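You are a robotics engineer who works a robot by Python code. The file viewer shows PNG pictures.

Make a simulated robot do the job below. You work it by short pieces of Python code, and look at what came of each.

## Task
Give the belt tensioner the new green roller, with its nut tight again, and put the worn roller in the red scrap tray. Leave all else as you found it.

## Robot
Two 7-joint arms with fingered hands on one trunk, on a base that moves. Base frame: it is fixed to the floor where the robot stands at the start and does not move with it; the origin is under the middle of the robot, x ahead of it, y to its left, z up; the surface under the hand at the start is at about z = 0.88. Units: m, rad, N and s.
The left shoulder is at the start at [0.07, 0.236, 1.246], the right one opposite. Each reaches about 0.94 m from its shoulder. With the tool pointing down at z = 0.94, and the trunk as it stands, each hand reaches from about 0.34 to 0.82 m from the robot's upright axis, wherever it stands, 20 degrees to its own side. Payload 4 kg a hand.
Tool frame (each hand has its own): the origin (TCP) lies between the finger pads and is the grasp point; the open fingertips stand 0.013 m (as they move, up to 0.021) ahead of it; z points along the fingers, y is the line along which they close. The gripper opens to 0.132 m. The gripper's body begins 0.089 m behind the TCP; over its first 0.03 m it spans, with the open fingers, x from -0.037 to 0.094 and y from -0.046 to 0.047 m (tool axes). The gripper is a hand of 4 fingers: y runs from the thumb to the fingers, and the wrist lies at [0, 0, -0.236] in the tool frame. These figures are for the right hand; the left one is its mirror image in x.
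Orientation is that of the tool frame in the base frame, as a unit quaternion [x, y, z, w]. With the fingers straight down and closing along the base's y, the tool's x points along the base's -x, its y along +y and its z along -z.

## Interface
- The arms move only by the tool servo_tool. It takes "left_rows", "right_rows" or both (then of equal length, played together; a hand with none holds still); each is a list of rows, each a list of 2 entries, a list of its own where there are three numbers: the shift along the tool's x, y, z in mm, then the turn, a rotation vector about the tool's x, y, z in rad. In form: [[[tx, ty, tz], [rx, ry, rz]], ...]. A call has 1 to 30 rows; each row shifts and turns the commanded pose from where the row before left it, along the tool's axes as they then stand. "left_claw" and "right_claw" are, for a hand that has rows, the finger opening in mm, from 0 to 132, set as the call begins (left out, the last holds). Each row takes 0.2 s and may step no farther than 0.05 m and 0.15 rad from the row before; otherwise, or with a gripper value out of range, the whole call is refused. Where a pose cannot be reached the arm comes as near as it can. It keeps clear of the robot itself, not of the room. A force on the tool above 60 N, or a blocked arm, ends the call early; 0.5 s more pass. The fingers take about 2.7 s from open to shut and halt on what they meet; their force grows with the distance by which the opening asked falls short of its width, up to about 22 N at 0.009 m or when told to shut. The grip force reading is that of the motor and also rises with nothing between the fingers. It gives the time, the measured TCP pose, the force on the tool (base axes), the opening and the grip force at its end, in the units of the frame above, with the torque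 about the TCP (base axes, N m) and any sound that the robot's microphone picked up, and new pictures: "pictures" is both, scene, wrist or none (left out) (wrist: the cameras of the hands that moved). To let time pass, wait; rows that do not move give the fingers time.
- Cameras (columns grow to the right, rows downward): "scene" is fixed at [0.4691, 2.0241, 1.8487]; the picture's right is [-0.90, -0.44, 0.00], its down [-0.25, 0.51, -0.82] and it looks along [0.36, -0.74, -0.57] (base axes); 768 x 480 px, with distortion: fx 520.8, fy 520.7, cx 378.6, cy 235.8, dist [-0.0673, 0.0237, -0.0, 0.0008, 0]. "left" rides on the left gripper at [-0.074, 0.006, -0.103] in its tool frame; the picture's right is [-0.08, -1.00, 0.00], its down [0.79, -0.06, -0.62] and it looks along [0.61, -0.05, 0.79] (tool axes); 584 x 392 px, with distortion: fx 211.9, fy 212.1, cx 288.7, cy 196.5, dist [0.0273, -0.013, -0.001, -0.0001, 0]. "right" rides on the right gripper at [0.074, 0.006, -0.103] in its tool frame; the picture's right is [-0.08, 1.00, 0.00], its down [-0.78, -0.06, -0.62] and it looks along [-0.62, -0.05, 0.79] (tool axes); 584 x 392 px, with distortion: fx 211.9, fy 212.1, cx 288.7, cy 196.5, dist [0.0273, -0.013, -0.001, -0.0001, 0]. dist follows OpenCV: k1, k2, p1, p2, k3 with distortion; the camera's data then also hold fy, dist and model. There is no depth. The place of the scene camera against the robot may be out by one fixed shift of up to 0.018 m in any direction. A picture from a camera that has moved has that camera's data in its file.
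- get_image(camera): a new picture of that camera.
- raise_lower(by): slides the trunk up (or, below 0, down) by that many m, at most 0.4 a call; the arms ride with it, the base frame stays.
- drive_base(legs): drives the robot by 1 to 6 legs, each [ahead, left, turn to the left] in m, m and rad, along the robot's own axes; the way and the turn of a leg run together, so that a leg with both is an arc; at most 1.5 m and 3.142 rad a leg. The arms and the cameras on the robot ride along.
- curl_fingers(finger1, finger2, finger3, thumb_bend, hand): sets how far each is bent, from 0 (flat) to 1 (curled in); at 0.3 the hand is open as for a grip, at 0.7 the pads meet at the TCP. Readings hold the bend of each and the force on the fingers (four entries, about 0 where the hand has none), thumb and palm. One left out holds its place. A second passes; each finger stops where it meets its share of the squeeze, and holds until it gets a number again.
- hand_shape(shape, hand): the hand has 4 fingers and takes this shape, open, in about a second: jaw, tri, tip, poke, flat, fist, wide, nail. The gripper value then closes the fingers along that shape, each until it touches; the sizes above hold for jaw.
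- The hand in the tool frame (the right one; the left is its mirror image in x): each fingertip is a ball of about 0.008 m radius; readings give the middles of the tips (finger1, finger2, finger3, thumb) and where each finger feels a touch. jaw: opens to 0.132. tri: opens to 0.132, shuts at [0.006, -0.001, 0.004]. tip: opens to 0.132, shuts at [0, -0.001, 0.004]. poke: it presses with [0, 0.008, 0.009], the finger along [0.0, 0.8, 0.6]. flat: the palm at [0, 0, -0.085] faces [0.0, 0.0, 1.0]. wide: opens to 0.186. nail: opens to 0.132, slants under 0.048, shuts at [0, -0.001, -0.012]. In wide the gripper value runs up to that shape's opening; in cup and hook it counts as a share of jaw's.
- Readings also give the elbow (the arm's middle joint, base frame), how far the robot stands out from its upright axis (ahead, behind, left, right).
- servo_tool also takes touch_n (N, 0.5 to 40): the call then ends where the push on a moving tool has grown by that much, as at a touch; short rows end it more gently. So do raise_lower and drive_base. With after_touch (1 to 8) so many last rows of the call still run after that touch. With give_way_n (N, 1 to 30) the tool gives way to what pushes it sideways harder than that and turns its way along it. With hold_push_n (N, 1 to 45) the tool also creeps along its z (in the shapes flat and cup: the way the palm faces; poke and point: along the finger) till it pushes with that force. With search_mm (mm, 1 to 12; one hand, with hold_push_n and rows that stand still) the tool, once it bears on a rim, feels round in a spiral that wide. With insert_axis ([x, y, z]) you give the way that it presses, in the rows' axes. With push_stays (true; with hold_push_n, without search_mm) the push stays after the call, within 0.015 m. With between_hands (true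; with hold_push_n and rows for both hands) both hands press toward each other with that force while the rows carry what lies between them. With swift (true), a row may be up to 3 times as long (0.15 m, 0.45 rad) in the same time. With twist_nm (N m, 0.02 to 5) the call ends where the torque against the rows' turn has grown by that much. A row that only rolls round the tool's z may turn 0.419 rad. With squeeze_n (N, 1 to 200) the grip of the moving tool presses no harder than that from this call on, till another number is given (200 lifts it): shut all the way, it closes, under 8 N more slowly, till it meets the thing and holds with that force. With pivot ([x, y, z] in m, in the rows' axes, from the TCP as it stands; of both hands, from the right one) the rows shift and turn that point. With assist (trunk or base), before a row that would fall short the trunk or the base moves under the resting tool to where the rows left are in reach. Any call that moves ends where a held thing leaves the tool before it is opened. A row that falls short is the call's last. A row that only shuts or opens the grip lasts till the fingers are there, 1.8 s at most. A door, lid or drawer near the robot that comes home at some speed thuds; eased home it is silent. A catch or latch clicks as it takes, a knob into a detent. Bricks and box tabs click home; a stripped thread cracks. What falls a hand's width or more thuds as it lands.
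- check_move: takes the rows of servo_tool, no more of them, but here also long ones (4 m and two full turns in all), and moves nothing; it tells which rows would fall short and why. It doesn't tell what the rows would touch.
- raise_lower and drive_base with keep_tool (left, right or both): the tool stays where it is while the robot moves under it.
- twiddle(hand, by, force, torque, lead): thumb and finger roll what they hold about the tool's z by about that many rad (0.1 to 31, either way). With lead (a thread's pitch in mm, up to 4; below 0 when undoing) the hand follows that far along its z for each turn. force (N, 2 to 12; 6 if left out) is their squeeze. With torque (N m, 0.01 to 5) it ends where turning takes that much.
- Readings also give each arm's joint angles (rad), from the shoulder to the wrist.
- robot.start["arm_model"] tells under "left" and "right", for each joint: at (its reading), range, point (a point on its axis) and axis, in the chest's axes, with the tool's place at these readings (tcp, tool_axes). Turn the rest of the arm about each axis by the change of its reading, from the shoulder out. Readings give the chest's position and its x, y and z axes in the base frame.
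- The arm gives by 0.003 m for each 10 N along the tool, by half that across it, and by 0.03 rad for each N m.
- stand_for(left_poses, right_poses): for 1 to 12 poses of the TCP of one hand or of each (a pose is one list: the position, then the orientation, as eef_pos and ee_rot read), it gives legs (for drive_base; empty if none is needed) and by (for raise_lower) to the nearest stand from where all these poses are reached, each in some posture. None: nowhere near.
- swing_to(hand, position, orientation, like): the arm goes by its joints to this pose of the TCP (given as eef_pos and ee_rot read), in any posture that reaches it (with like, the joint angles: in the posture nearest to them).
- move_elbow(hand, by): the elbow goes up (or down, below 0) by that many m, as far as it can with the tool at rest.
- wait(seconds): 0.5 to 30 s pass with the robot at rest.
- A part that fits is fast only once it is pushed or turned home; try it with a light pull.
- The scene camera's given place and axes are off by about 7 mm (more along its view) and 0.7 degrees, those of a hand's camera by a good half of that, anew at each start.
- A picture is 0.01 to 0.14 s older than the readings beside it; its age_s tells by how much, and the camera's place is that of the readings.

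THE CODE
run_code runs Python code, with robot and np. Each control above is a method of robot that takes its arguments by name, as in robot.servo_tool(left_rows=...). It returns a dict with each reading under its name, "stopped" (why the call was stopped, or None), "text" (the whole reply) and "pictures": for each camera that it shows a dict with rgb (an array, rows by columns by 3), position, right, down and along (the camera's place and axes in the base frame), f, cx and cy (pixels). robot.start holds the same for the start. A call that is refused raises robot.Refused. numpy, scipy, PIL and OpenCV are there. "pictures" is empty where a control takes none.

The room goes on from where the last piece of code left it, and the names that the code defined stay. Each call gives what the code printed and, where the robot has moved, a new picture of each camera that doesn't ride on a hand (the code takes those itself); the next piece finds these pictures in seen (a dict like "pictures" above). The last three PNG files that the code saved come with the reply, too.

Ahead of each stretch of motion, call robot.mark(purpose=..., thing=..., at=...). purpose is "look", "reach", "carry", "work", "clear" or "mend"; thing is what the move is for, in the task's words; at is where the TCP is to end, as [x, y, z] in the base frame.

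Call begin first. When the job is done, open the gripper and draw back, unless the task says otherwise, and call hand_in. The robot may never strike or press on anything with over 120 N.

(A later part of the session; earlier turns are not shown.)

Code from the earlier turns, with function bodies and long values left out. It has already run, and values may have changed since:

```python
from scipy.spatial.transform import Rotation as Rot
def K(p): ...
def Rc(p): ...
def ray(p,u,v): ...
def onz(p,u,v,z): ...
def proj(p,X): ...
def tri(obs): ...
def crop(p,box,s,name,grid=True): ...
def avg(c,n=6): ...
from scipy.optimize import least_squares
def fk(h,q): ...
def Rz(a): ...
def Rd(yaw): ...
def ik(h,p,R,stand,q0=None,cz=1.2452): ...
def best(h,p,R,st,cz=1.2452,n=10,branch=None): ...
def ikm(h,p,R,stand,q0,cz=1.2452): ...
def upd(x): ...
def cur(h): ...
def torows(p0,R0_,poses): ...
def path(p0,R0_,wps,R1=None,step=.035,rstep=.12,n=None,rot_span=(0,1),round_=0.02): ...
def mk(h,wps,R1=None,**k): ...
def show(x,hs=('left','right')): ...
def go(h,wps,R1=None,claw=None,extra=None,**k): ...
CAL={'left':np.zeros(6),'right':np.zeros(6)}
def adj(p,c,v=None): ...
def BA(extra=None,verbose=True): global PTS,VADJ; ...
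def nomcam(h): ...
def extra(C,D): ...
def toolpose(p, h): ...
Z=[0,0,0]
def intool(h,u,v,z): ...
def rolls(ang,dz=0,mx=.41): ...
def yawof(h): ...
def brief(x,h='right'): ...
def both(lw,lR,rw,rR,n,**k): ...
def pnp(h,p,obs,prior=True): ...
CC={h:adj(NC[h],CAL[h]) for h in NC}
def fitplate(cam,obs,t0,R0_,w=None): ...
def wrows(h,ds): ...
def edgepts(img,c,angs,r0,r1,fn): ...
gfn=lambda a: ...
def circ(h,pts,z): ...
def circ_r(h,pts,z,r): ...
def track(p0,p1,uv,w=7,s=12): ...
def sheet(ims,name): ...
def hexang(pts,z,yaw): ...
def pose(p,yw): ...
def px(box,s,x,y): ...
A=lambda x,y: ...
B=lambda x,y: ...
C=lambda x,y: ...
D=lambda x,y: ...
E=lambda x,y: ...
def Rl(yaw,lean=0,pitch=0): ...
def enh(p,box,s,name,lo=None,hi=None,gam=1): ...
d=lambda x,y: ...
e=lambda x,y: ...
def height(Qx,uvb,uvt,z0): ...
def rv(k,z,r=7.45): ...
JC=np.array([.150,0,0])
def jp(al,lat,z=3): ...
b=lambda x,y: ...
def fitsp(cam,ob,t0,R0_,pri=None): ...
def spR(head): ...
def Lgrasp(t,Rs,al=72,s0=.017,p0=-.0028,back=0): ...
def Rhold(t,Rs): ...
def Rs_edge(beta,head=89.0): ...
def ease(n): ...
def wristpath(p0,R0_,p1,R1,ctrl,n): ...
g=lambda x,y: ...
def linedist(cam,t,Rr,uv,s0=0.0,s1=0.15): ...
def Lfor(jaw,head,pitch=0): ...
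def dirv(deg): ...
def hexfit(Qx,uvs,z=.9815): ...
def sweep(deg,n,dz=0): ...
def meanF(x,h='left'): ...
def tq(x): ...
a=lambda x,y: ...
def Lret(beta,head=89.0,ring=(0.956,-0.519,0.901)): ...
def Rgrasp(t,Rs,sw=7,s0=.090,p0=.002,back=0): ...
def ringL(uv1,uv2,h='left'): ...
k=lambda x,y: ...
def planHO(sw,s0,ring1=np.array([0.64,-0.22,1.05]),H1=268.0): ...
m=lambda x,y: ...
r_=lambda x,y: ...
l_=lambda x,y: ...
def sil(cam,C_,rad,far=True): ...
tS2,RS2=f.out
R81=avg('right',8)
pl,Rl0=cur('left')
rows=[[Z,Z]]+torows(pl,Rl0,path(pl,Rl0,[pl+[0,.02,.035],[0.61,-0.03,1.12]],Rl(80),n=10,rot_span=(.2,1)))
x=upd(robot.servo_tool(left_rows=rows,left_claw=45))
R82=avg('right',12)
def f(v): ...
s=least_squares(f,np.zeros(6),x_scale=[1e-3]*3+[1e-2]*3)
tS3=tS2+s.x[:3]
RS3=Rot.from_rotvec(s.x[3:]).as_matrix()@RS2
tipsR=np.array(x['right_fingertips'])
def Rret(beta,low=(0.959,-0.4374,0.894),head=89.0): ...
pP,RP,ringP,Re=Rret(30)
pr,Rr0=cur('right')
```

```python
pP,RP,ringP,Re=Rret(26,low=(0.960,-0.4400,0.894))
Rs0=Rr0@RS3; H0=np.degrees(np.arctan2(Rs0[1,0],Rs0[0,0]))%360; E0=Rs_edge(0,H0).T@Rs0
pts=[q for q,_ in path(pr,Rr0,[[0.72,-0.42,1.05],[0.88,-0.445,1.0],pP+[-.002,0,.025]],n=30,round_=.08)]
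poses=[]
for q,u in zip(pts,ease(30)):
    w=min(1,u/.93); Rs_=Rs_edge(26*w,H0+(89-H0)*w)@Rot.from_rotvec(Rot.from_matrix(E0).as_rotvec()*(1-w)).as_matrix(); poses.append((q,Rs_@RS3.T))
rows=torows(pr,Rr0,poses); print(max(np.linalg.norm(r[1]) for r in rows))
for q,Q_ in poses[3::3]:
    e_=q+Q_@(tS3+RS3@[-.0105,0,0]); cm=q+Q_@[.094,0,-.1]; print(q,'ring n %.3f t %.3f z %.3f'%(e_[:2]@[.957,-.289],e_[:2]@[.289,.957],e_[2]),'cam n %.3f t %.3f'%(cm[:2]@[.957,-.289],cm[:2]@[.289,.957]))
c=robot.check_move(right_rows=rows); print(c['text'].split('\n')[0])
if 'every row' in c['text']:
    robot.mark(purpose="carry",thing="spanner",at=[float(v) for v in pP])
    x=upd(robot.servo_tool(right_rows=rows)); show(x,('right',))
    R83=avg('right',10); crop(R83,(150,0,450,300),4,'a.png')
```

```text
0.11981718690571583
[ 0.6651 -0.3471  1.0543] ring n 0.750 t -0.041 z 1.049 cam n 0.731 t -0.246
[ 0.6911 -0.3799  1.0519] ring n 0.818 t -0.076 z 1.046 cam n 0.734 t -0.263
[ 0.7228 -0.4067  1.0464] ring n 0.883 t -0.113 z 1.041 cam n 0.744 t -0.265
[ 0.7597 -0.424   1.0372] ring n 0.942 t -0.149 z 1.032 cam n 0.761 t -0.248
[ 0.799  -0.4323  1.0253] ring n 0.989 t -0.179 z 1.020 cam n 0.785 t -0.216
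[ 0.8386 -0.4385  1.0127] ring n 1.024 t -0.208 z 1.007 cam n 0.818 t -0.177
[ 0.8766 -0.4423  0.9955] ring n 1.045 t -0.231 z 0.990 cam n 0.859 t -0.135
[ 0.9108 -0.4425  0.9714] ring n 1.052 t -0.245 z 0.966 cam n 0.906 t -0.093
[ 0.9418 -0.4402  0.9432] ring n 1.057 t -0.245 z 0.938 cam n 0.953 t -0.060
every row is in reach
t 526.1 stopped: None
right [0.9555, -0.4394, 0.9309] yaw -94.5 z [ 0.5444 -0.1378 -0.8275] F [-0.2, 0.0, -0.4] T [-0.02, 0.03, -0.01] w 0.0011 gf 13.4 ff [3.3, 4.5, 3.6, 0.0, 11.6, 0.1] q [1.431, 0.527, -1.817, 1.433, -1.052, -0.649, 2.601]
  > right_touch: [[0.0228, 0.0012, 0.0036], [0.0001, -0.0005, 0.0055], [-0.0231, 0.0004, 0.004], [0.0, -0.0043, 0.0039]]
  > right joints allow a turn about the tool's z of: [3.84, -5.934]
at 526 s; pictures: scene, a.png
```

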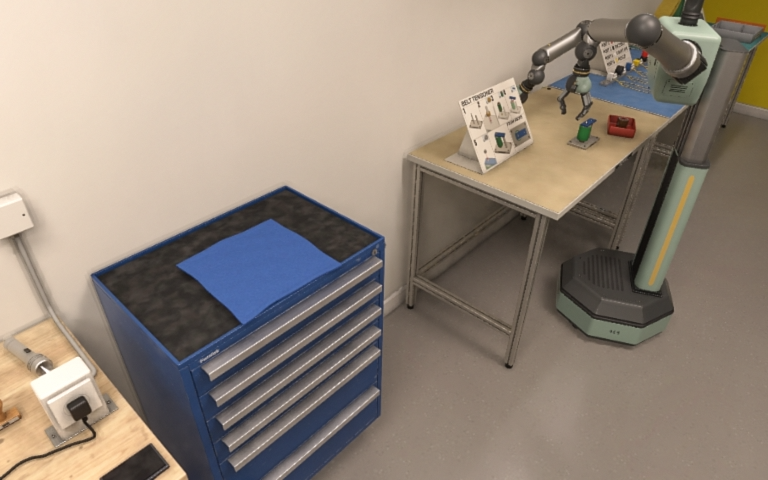

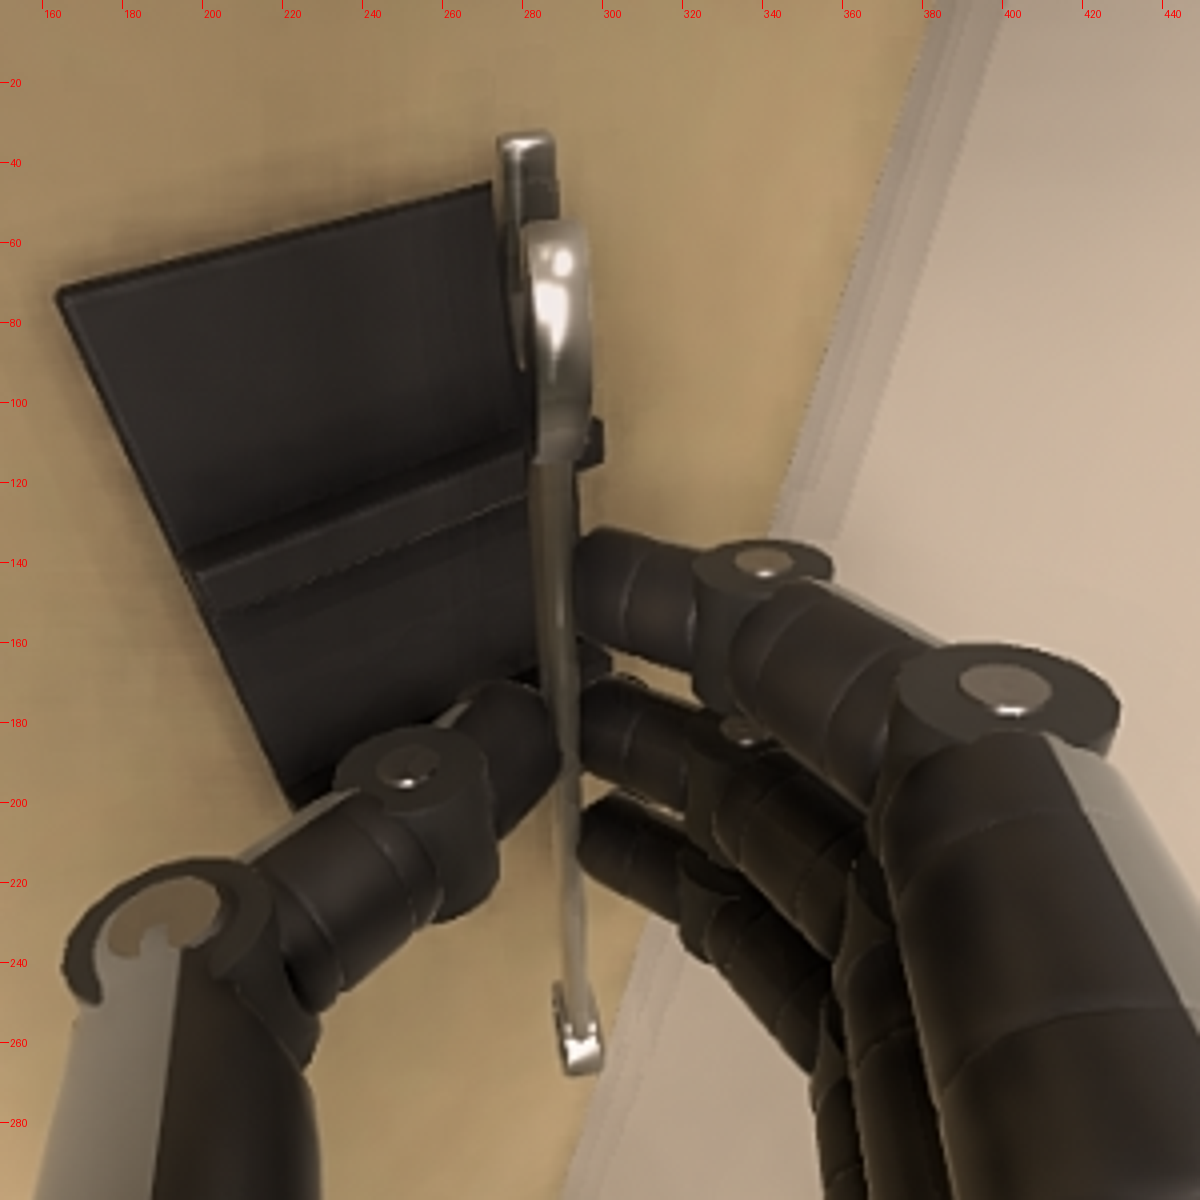

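```python
pr,Rr0=cur('right'); Q83=adj(R83,CAL['right'])
def f(v):
    t=tS3+v[:3]; Rr=Rot.from_rotvec(v[3:6]).as_matrix()@RS3; cam=CC['right']
    r=list((proj(cam,t+Rr@jp(9.3,-7.5,0))[0]-e(554,221))/.6)+list((proj(cam,t+Rr@jp(9.3,7.5,0))[0]-e(525,133))/.6)
    d_=t-cam['position']; ax=np.cross(d_,Rr[:,2]); ax/=np.linalg.norm(ax); ax*=np.sign(-ax[0])
    r+=list((proj(cam,t+ax*.0105)[0]-e(583,1075))/.5)+list((proj(cam,t-ax*.0105)[0]-e(570,982))/.8)
    m_=t+Rr@[.089,0,0]; r+=[(m_[1]+.0015)/.0007,(m_[2]-.0049)/.001]
    return np.array(r)
s=least_squares(f,np.zeros(6),x_scale=[1e-3]*3+[1e-2]*3); print(s.fun.round(1)); tS4=tS3+s.x[:3]; RS4=Rot.from_rotvec(s.x[3:]).as_matrix()@RS3
RW=Rr0@RS4; print('world',pr+Rr0@tS4,'heading',np.degrees(np.arctan2(RW[1,0],RW[0,0])),'pitch',np.degrees(np.arcsin(RW[2,0])),'beta',np.degrees(np.arcsin(-RW[2,2])))
for nm,uv,z in [('hFL',(62,300),.885),('hFfar',(491,186),.885),('rib2 near a',(196,572),.893),('rib2 near b',(217,612),.893),('rib2 far b',(603,461),.893),('rib2 far a',(600,425),.893),('rib1 far a',(611,655),.893)]: print(nm,onz(Q83,*e(*uv),z))
```

```text
[-0.3 -0.4  0.3  0.5  0.4  0.1 -0.8 -0.6  0.  -0.6]
world [ 0.9532 -0.5285  0.9246] heading 87.7472701920328 pitch 1.1632790304886116 beta 24.186527756828553
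hFL [ 0.9216 -0.3815  0.885 ]
hFfar [ 0.9798 -0.3808  0.885 ]
rib2 near a [ 0.9219 -0.4135  0.893 ]
rib2 near b [ 0.9223 -0.4202  0.893 ]
rib2 far b [ 0.9909 -0.4206  0.893 ]
rib2 far a [ 0.9906 -0.4144  0.893 ]
rib1 far a [ 0.9906 -0.4615  0.893 ]
at 526 s; pictures: none, as the robot has not moved
```

```python
tS3,RS3=tS4,RS4
pP,RP,ringP,Re=Rret(27,low=(0.960,-0.4395,0.8935)); print(pP,ringP)
x=go('right',[pP+[0,0,.006],pP-[0,0,.001]],RP,n=8,rot_span=(0,.6),extra=dict(touch_n=2.0)); print(x['right_fingertips'])
R84=avg('right',8); crop(R84,(150,0,450,300),4,'a.png')
```

```text
[ 0.9572 -0.4387  0.9049] [ 0.957  -0.528   0.9005]
t 528.3 stopped: stopped in row 8 (right hand): the force on the tool changed by as much as was asked; the commanded pose now lies on the row's line, as far along as the tool got
right [0.957, -0.4397, 0.9065] yaw -93.7 z [ 0.5871 -0.1442 -0.7966] F [0.7, -0.3, 0.1] T [0.04, -0.01, -0.02] w 0.0011 gf 14.3 ff [4.1, 5.0, 3.6, 0.0, 12.4, 0.1] q [1.389, 0.511, -1.854, 1.415, -0.958, -0.721, 2.55]
  > right_touch: [[0.0227, 0.0017, 0.0039], [0.0004, -0.0001, 0.0044], [-0.0228, -0.0005, 0.0045], [-0.0002, -0.0036, 0.0039]]
  > right joints allow a turn about the tool's z of: [3.665, -5.934]
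  > stopped in row 8 (right hand): the force on the tool changed by as much as was asked; the commanded pose now lies on the row's line, as far along as the tool got
[[0.0231, 0.0071, 0.0049], [-0.0005, 0.0063, 0.0044], [-0.023, 0.0053, 0.0047], [-0.0001, -0.0113, 0.0028]]
at 528 s; pictures: scene, a.png
```

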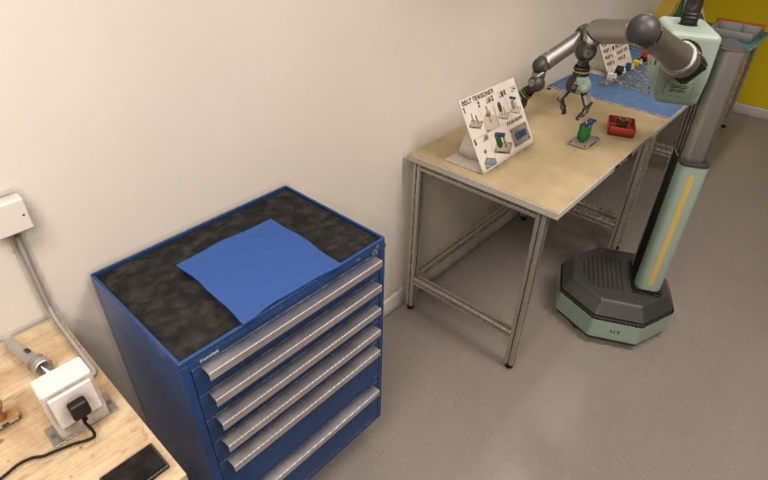

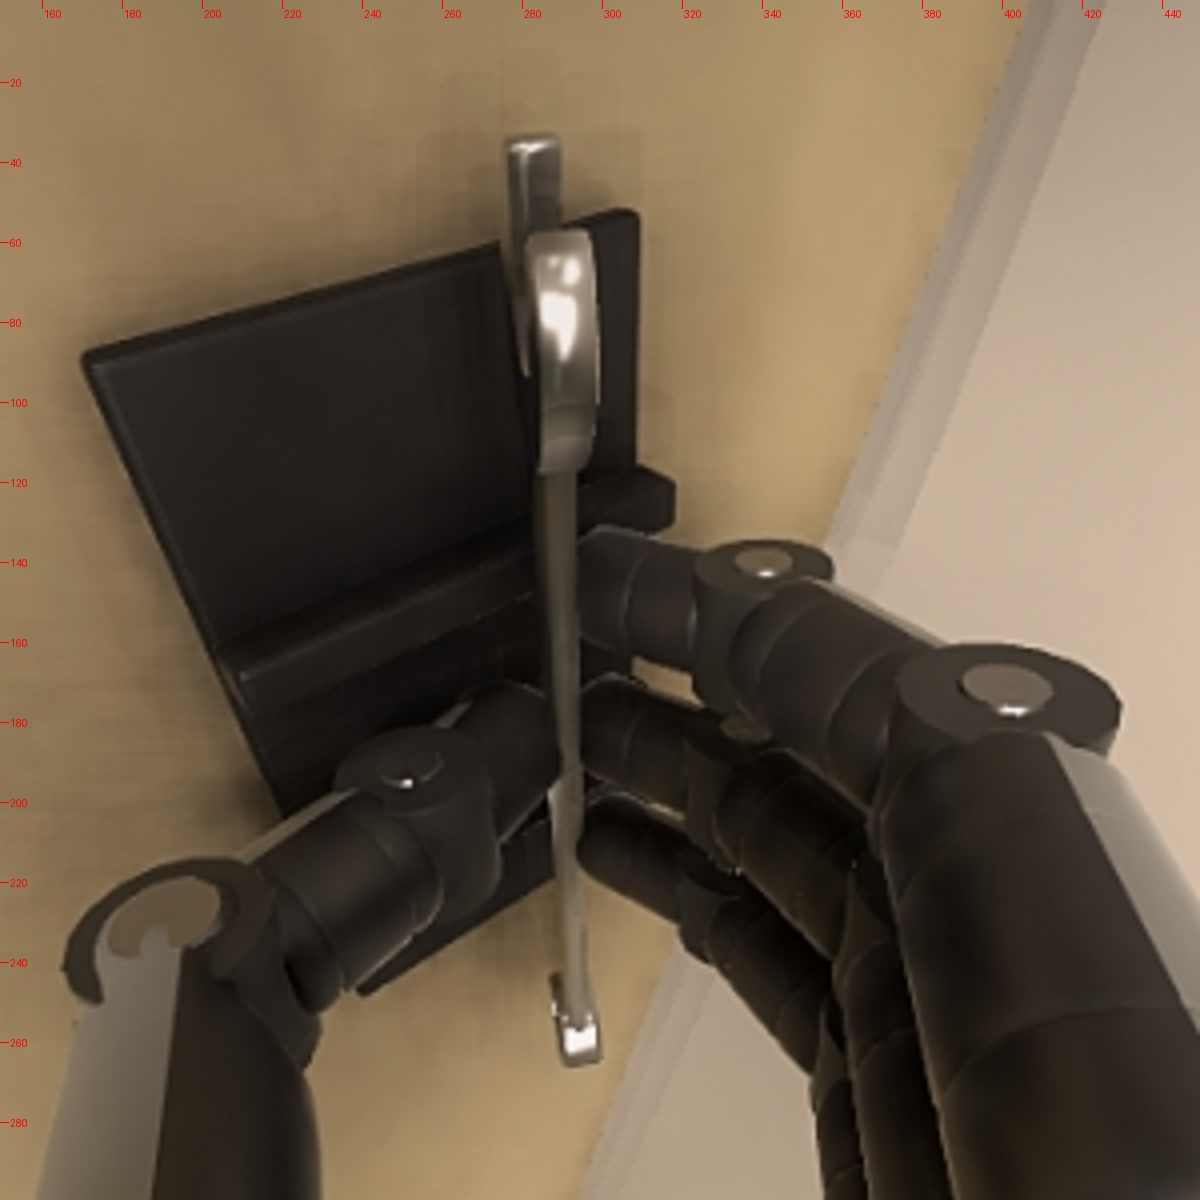

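```python
robot.mark(purpose="clear",thing="spanner",at=[0.93,-0.44,0.935])
x=upd(robot.servo_tool(right_rows=wrows('right',[[0,0,.8],[0,0,1.2],[-3,0,.8],[-4,0,.5],[-5,0,1],[-5,0,3],[-5,0,8],[-4,0,13]]),right_claw=11)); brief(x)
R85=avg('right',8); crop(R85,(150,0,450,300),4,'a.png')
```

```text
531.4 None [0.9311, -0.4405, 0.9357] yaw -94 F [0.0, 0.3, 0.8] Tz 0.04 w 0.0101 [0.1, 0.0, 0.0, 0.0, 0.0, 0.0] None []
at 531 s; pictures: scene, a.png
```

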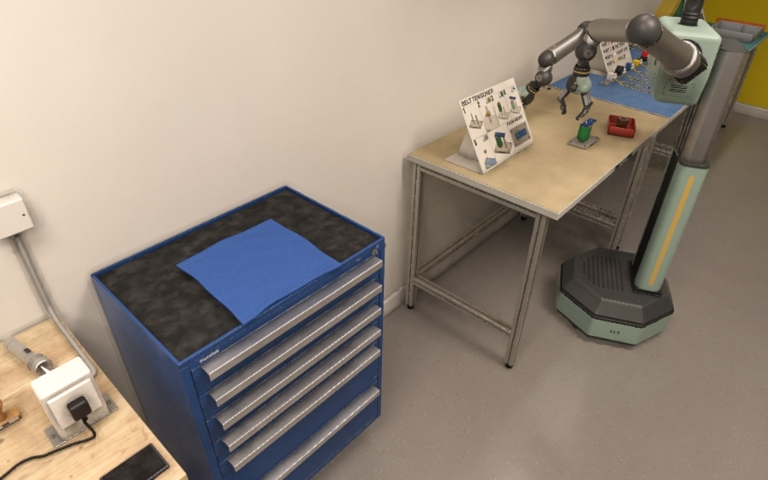

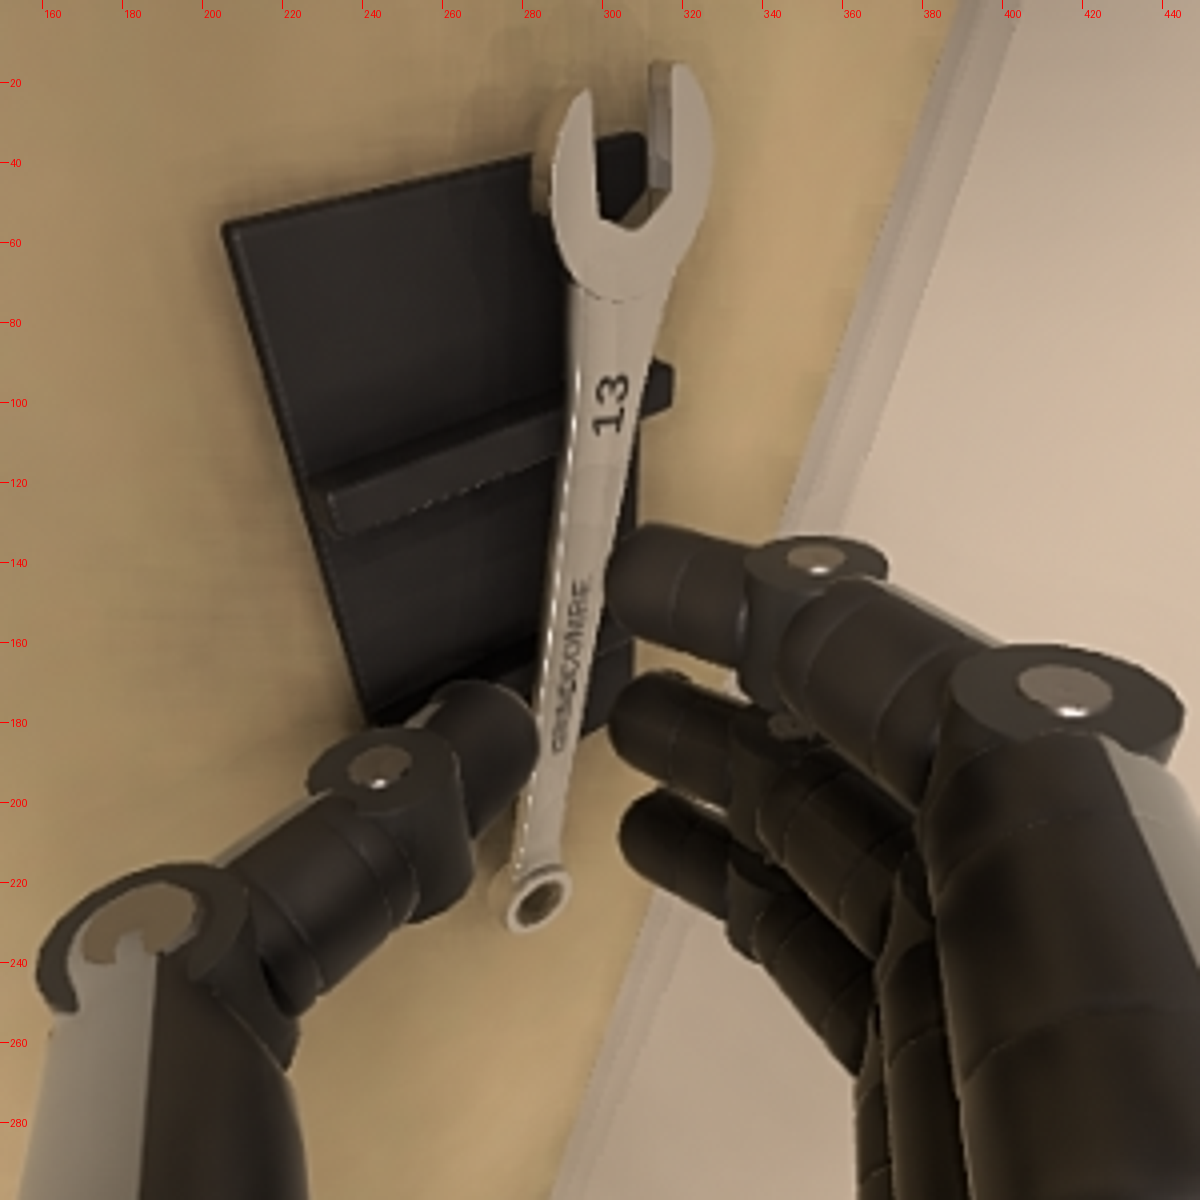

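```python
print(cur('right'))
c=adj(R85,CAL['right'])
print(onz(c,*e(539,900),0.900) if True else None)
```

```text
(array([ 0.9311, -0.4405,  0.9357]), array([[ 0.0649,  0.807 ,  0.5869],
       [ 0.9888,  0.0273, -0.1469],
       [-0.1346,  0.5899, -0.7962]]))
[ 0.9472 -0.5291  0.9   ]
at 531 s; pictures: none, as the robot has not moved
```

```python
print(onz(c,*e(632,175),0.898))
wps=[np.array([0.905,-0.445,0.985]),np.array([0.72,-0.47,1.10])]
rows=mk('right',wps,Rl(-90))
print(type(rows),len(rows))
try:
    print(robot.check_move(right_rows=rows)['text'])
except Exception as ex: print(ex)
```

```text
[ 0.9775 -0.3819  0.898 ]
<class 'list'> 10
every row is in reach
right fingertips at the last pose, as now bent (base frame): [[0.734, -0.447, 1.095], [0.734, -0.47, 1.094], [0.735, -0.493, 1.094], [0.706, -0.47, 1.097]]
at 531 s; pictures: scene
```

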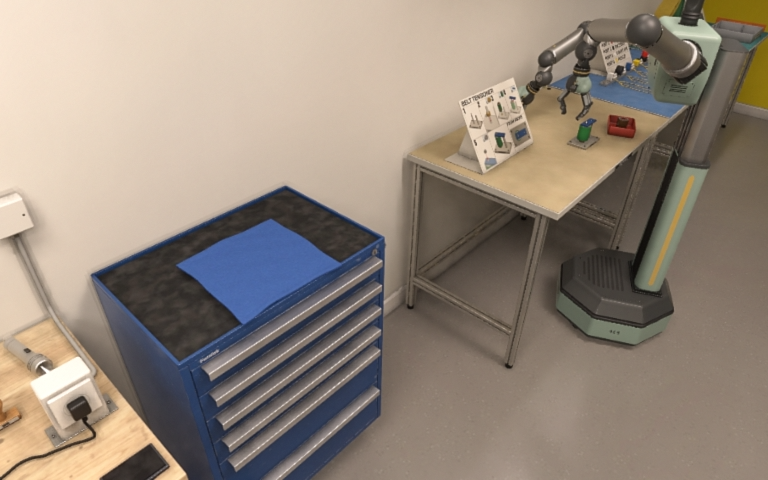

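```python
robot.mark(purpose="clear",thing="spanner",at=[0.72,-0.47,1.10])
r=upd(robot.servo_tool(right_rows=rows,right_claw=45,pictures="wrist"))
print(r['stopped']); print(r['text'][:900])
from PIL import Image
a=robot.get_image(camera='right')['pictures']['right']; b=robot.get_image(camera='left')['pictures']['left']; s=robot.get_image(camera='scene')['pictures']['scene']
Image.fromarray(a['rgb']).resize((1168,784),Image.LANCZOS).save('fr.png')
Image.fromarray(b['rgb']).resize((1168,784),Image.LANCZOS).save('fl.png')
Image.fromarray(s['rgb'][40:220,440:700]).resize((1300,900),Image.LANCZOS).save('fs.png')
```

```text
None
t: 533.8
left_eef_pos: [0.6095, -0.0291, 1.1196]
left_ee_rot: [-0.643, 0.766, 0.001, -0.003]
left_wrist_force: [-0.4, -1.2, 0.5]
left_torque: [-0.01, -0.02, 0.01]
left_grip_width: 0.0451
left_gripper_force: 0.1
left_shape: jaw
left_bend: [0.56, 0.57, 0.57, 0.56]
left_finger forces: [0.0, 0.0, 0.0, 0.1, 0.0, 0.1]
left_fingertips: [[-0.0224, 0.0298, 0.0056], [-0.0007, 0.0298, 0.0054], [0.0224, 0.0301, 0.0053], [0.0, -0.0318, 0.0021]]
left_joint angles: [2.246, 0.85, -2.096, 2.279, -1.297, 0.33, -0.531]
left_elbow: [0.439, 0.1947, 1.4968]
right_eef_pos: [0.7207, -0.4703, 1.0993]
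right_ee_rot: [0.708, 0.707, -0.001, -0.003]
right_wrist_force: [0.1, -0.3, -0.2]
right_torque: [0.0, -0.01, 0.0]
right_grip_width: 0.0435
right_gripper_force: 0.2
right_shape: jaw
right_bend: [0.56, 0.56, 0.56, 0.57]
right_finger forces: [0.0, 0.0, 0.1, 0.1, 0.1, 0.0]
right_fingertips: [[0.023, 0.0298, 0.0065], [-0
at 534 s; pictures: scene, fr.png, fl.png, fs.png
```

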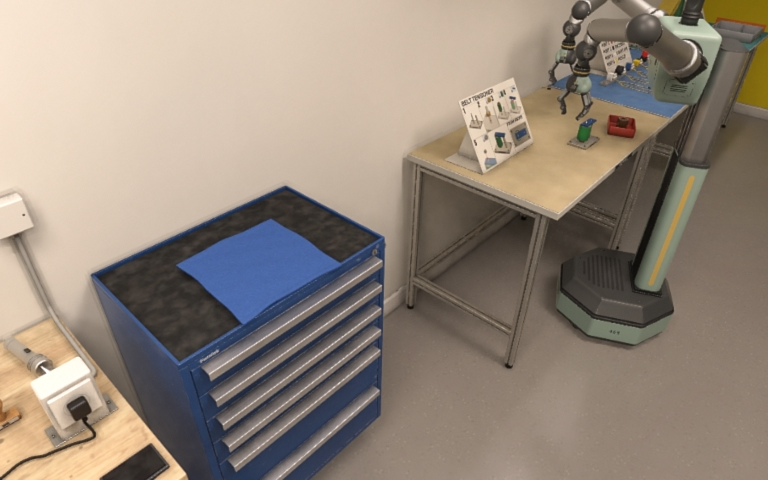

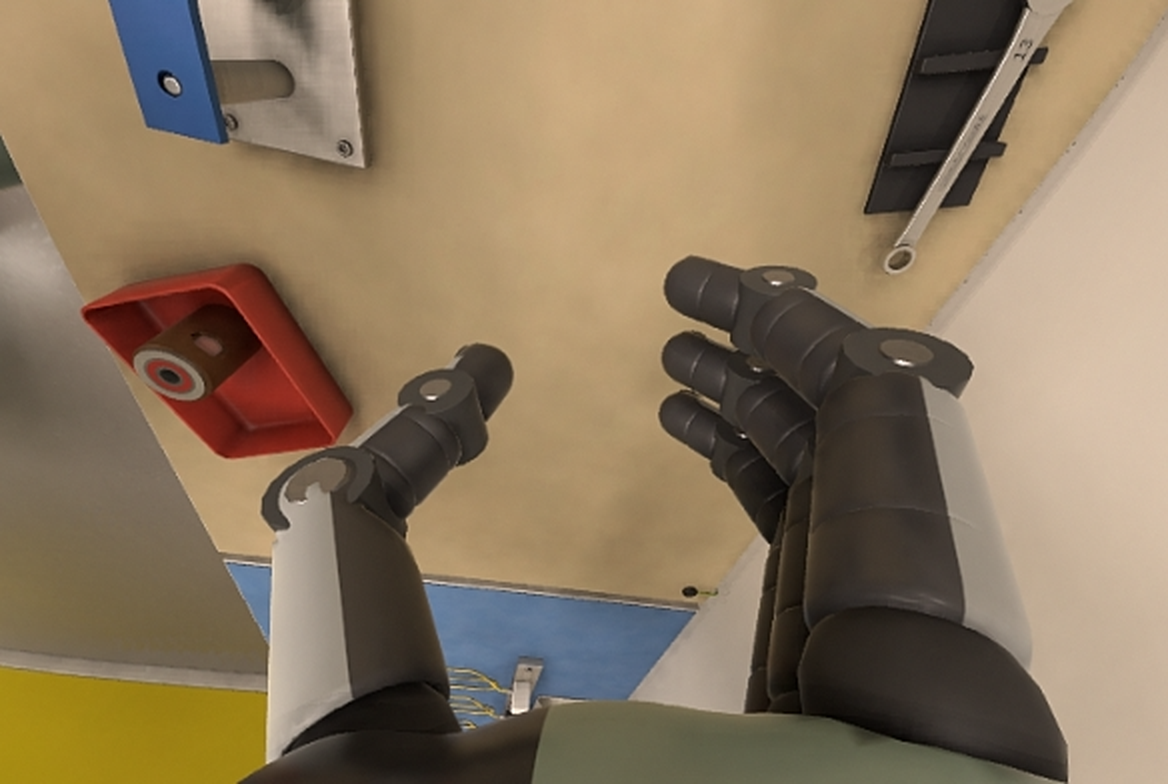

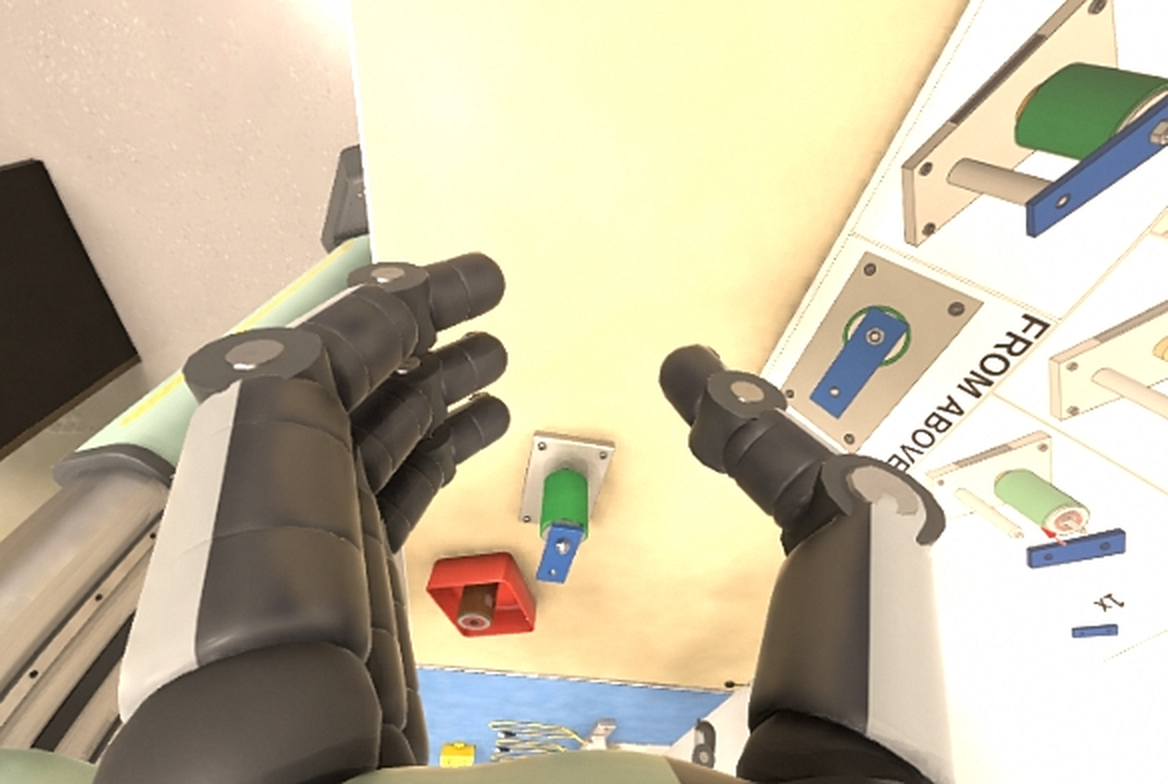

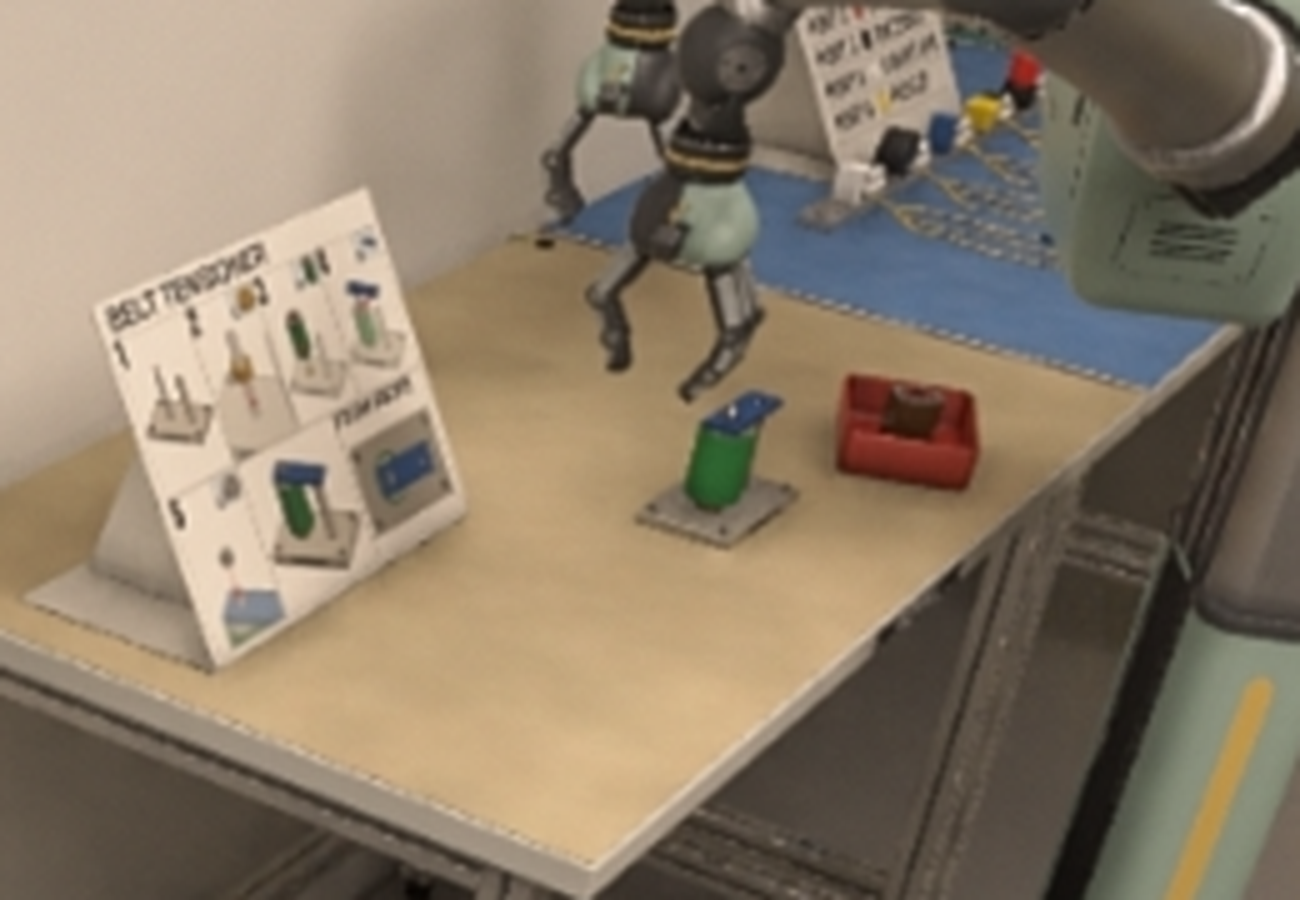

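Request:
hand_in()

```text
Handed in.
```

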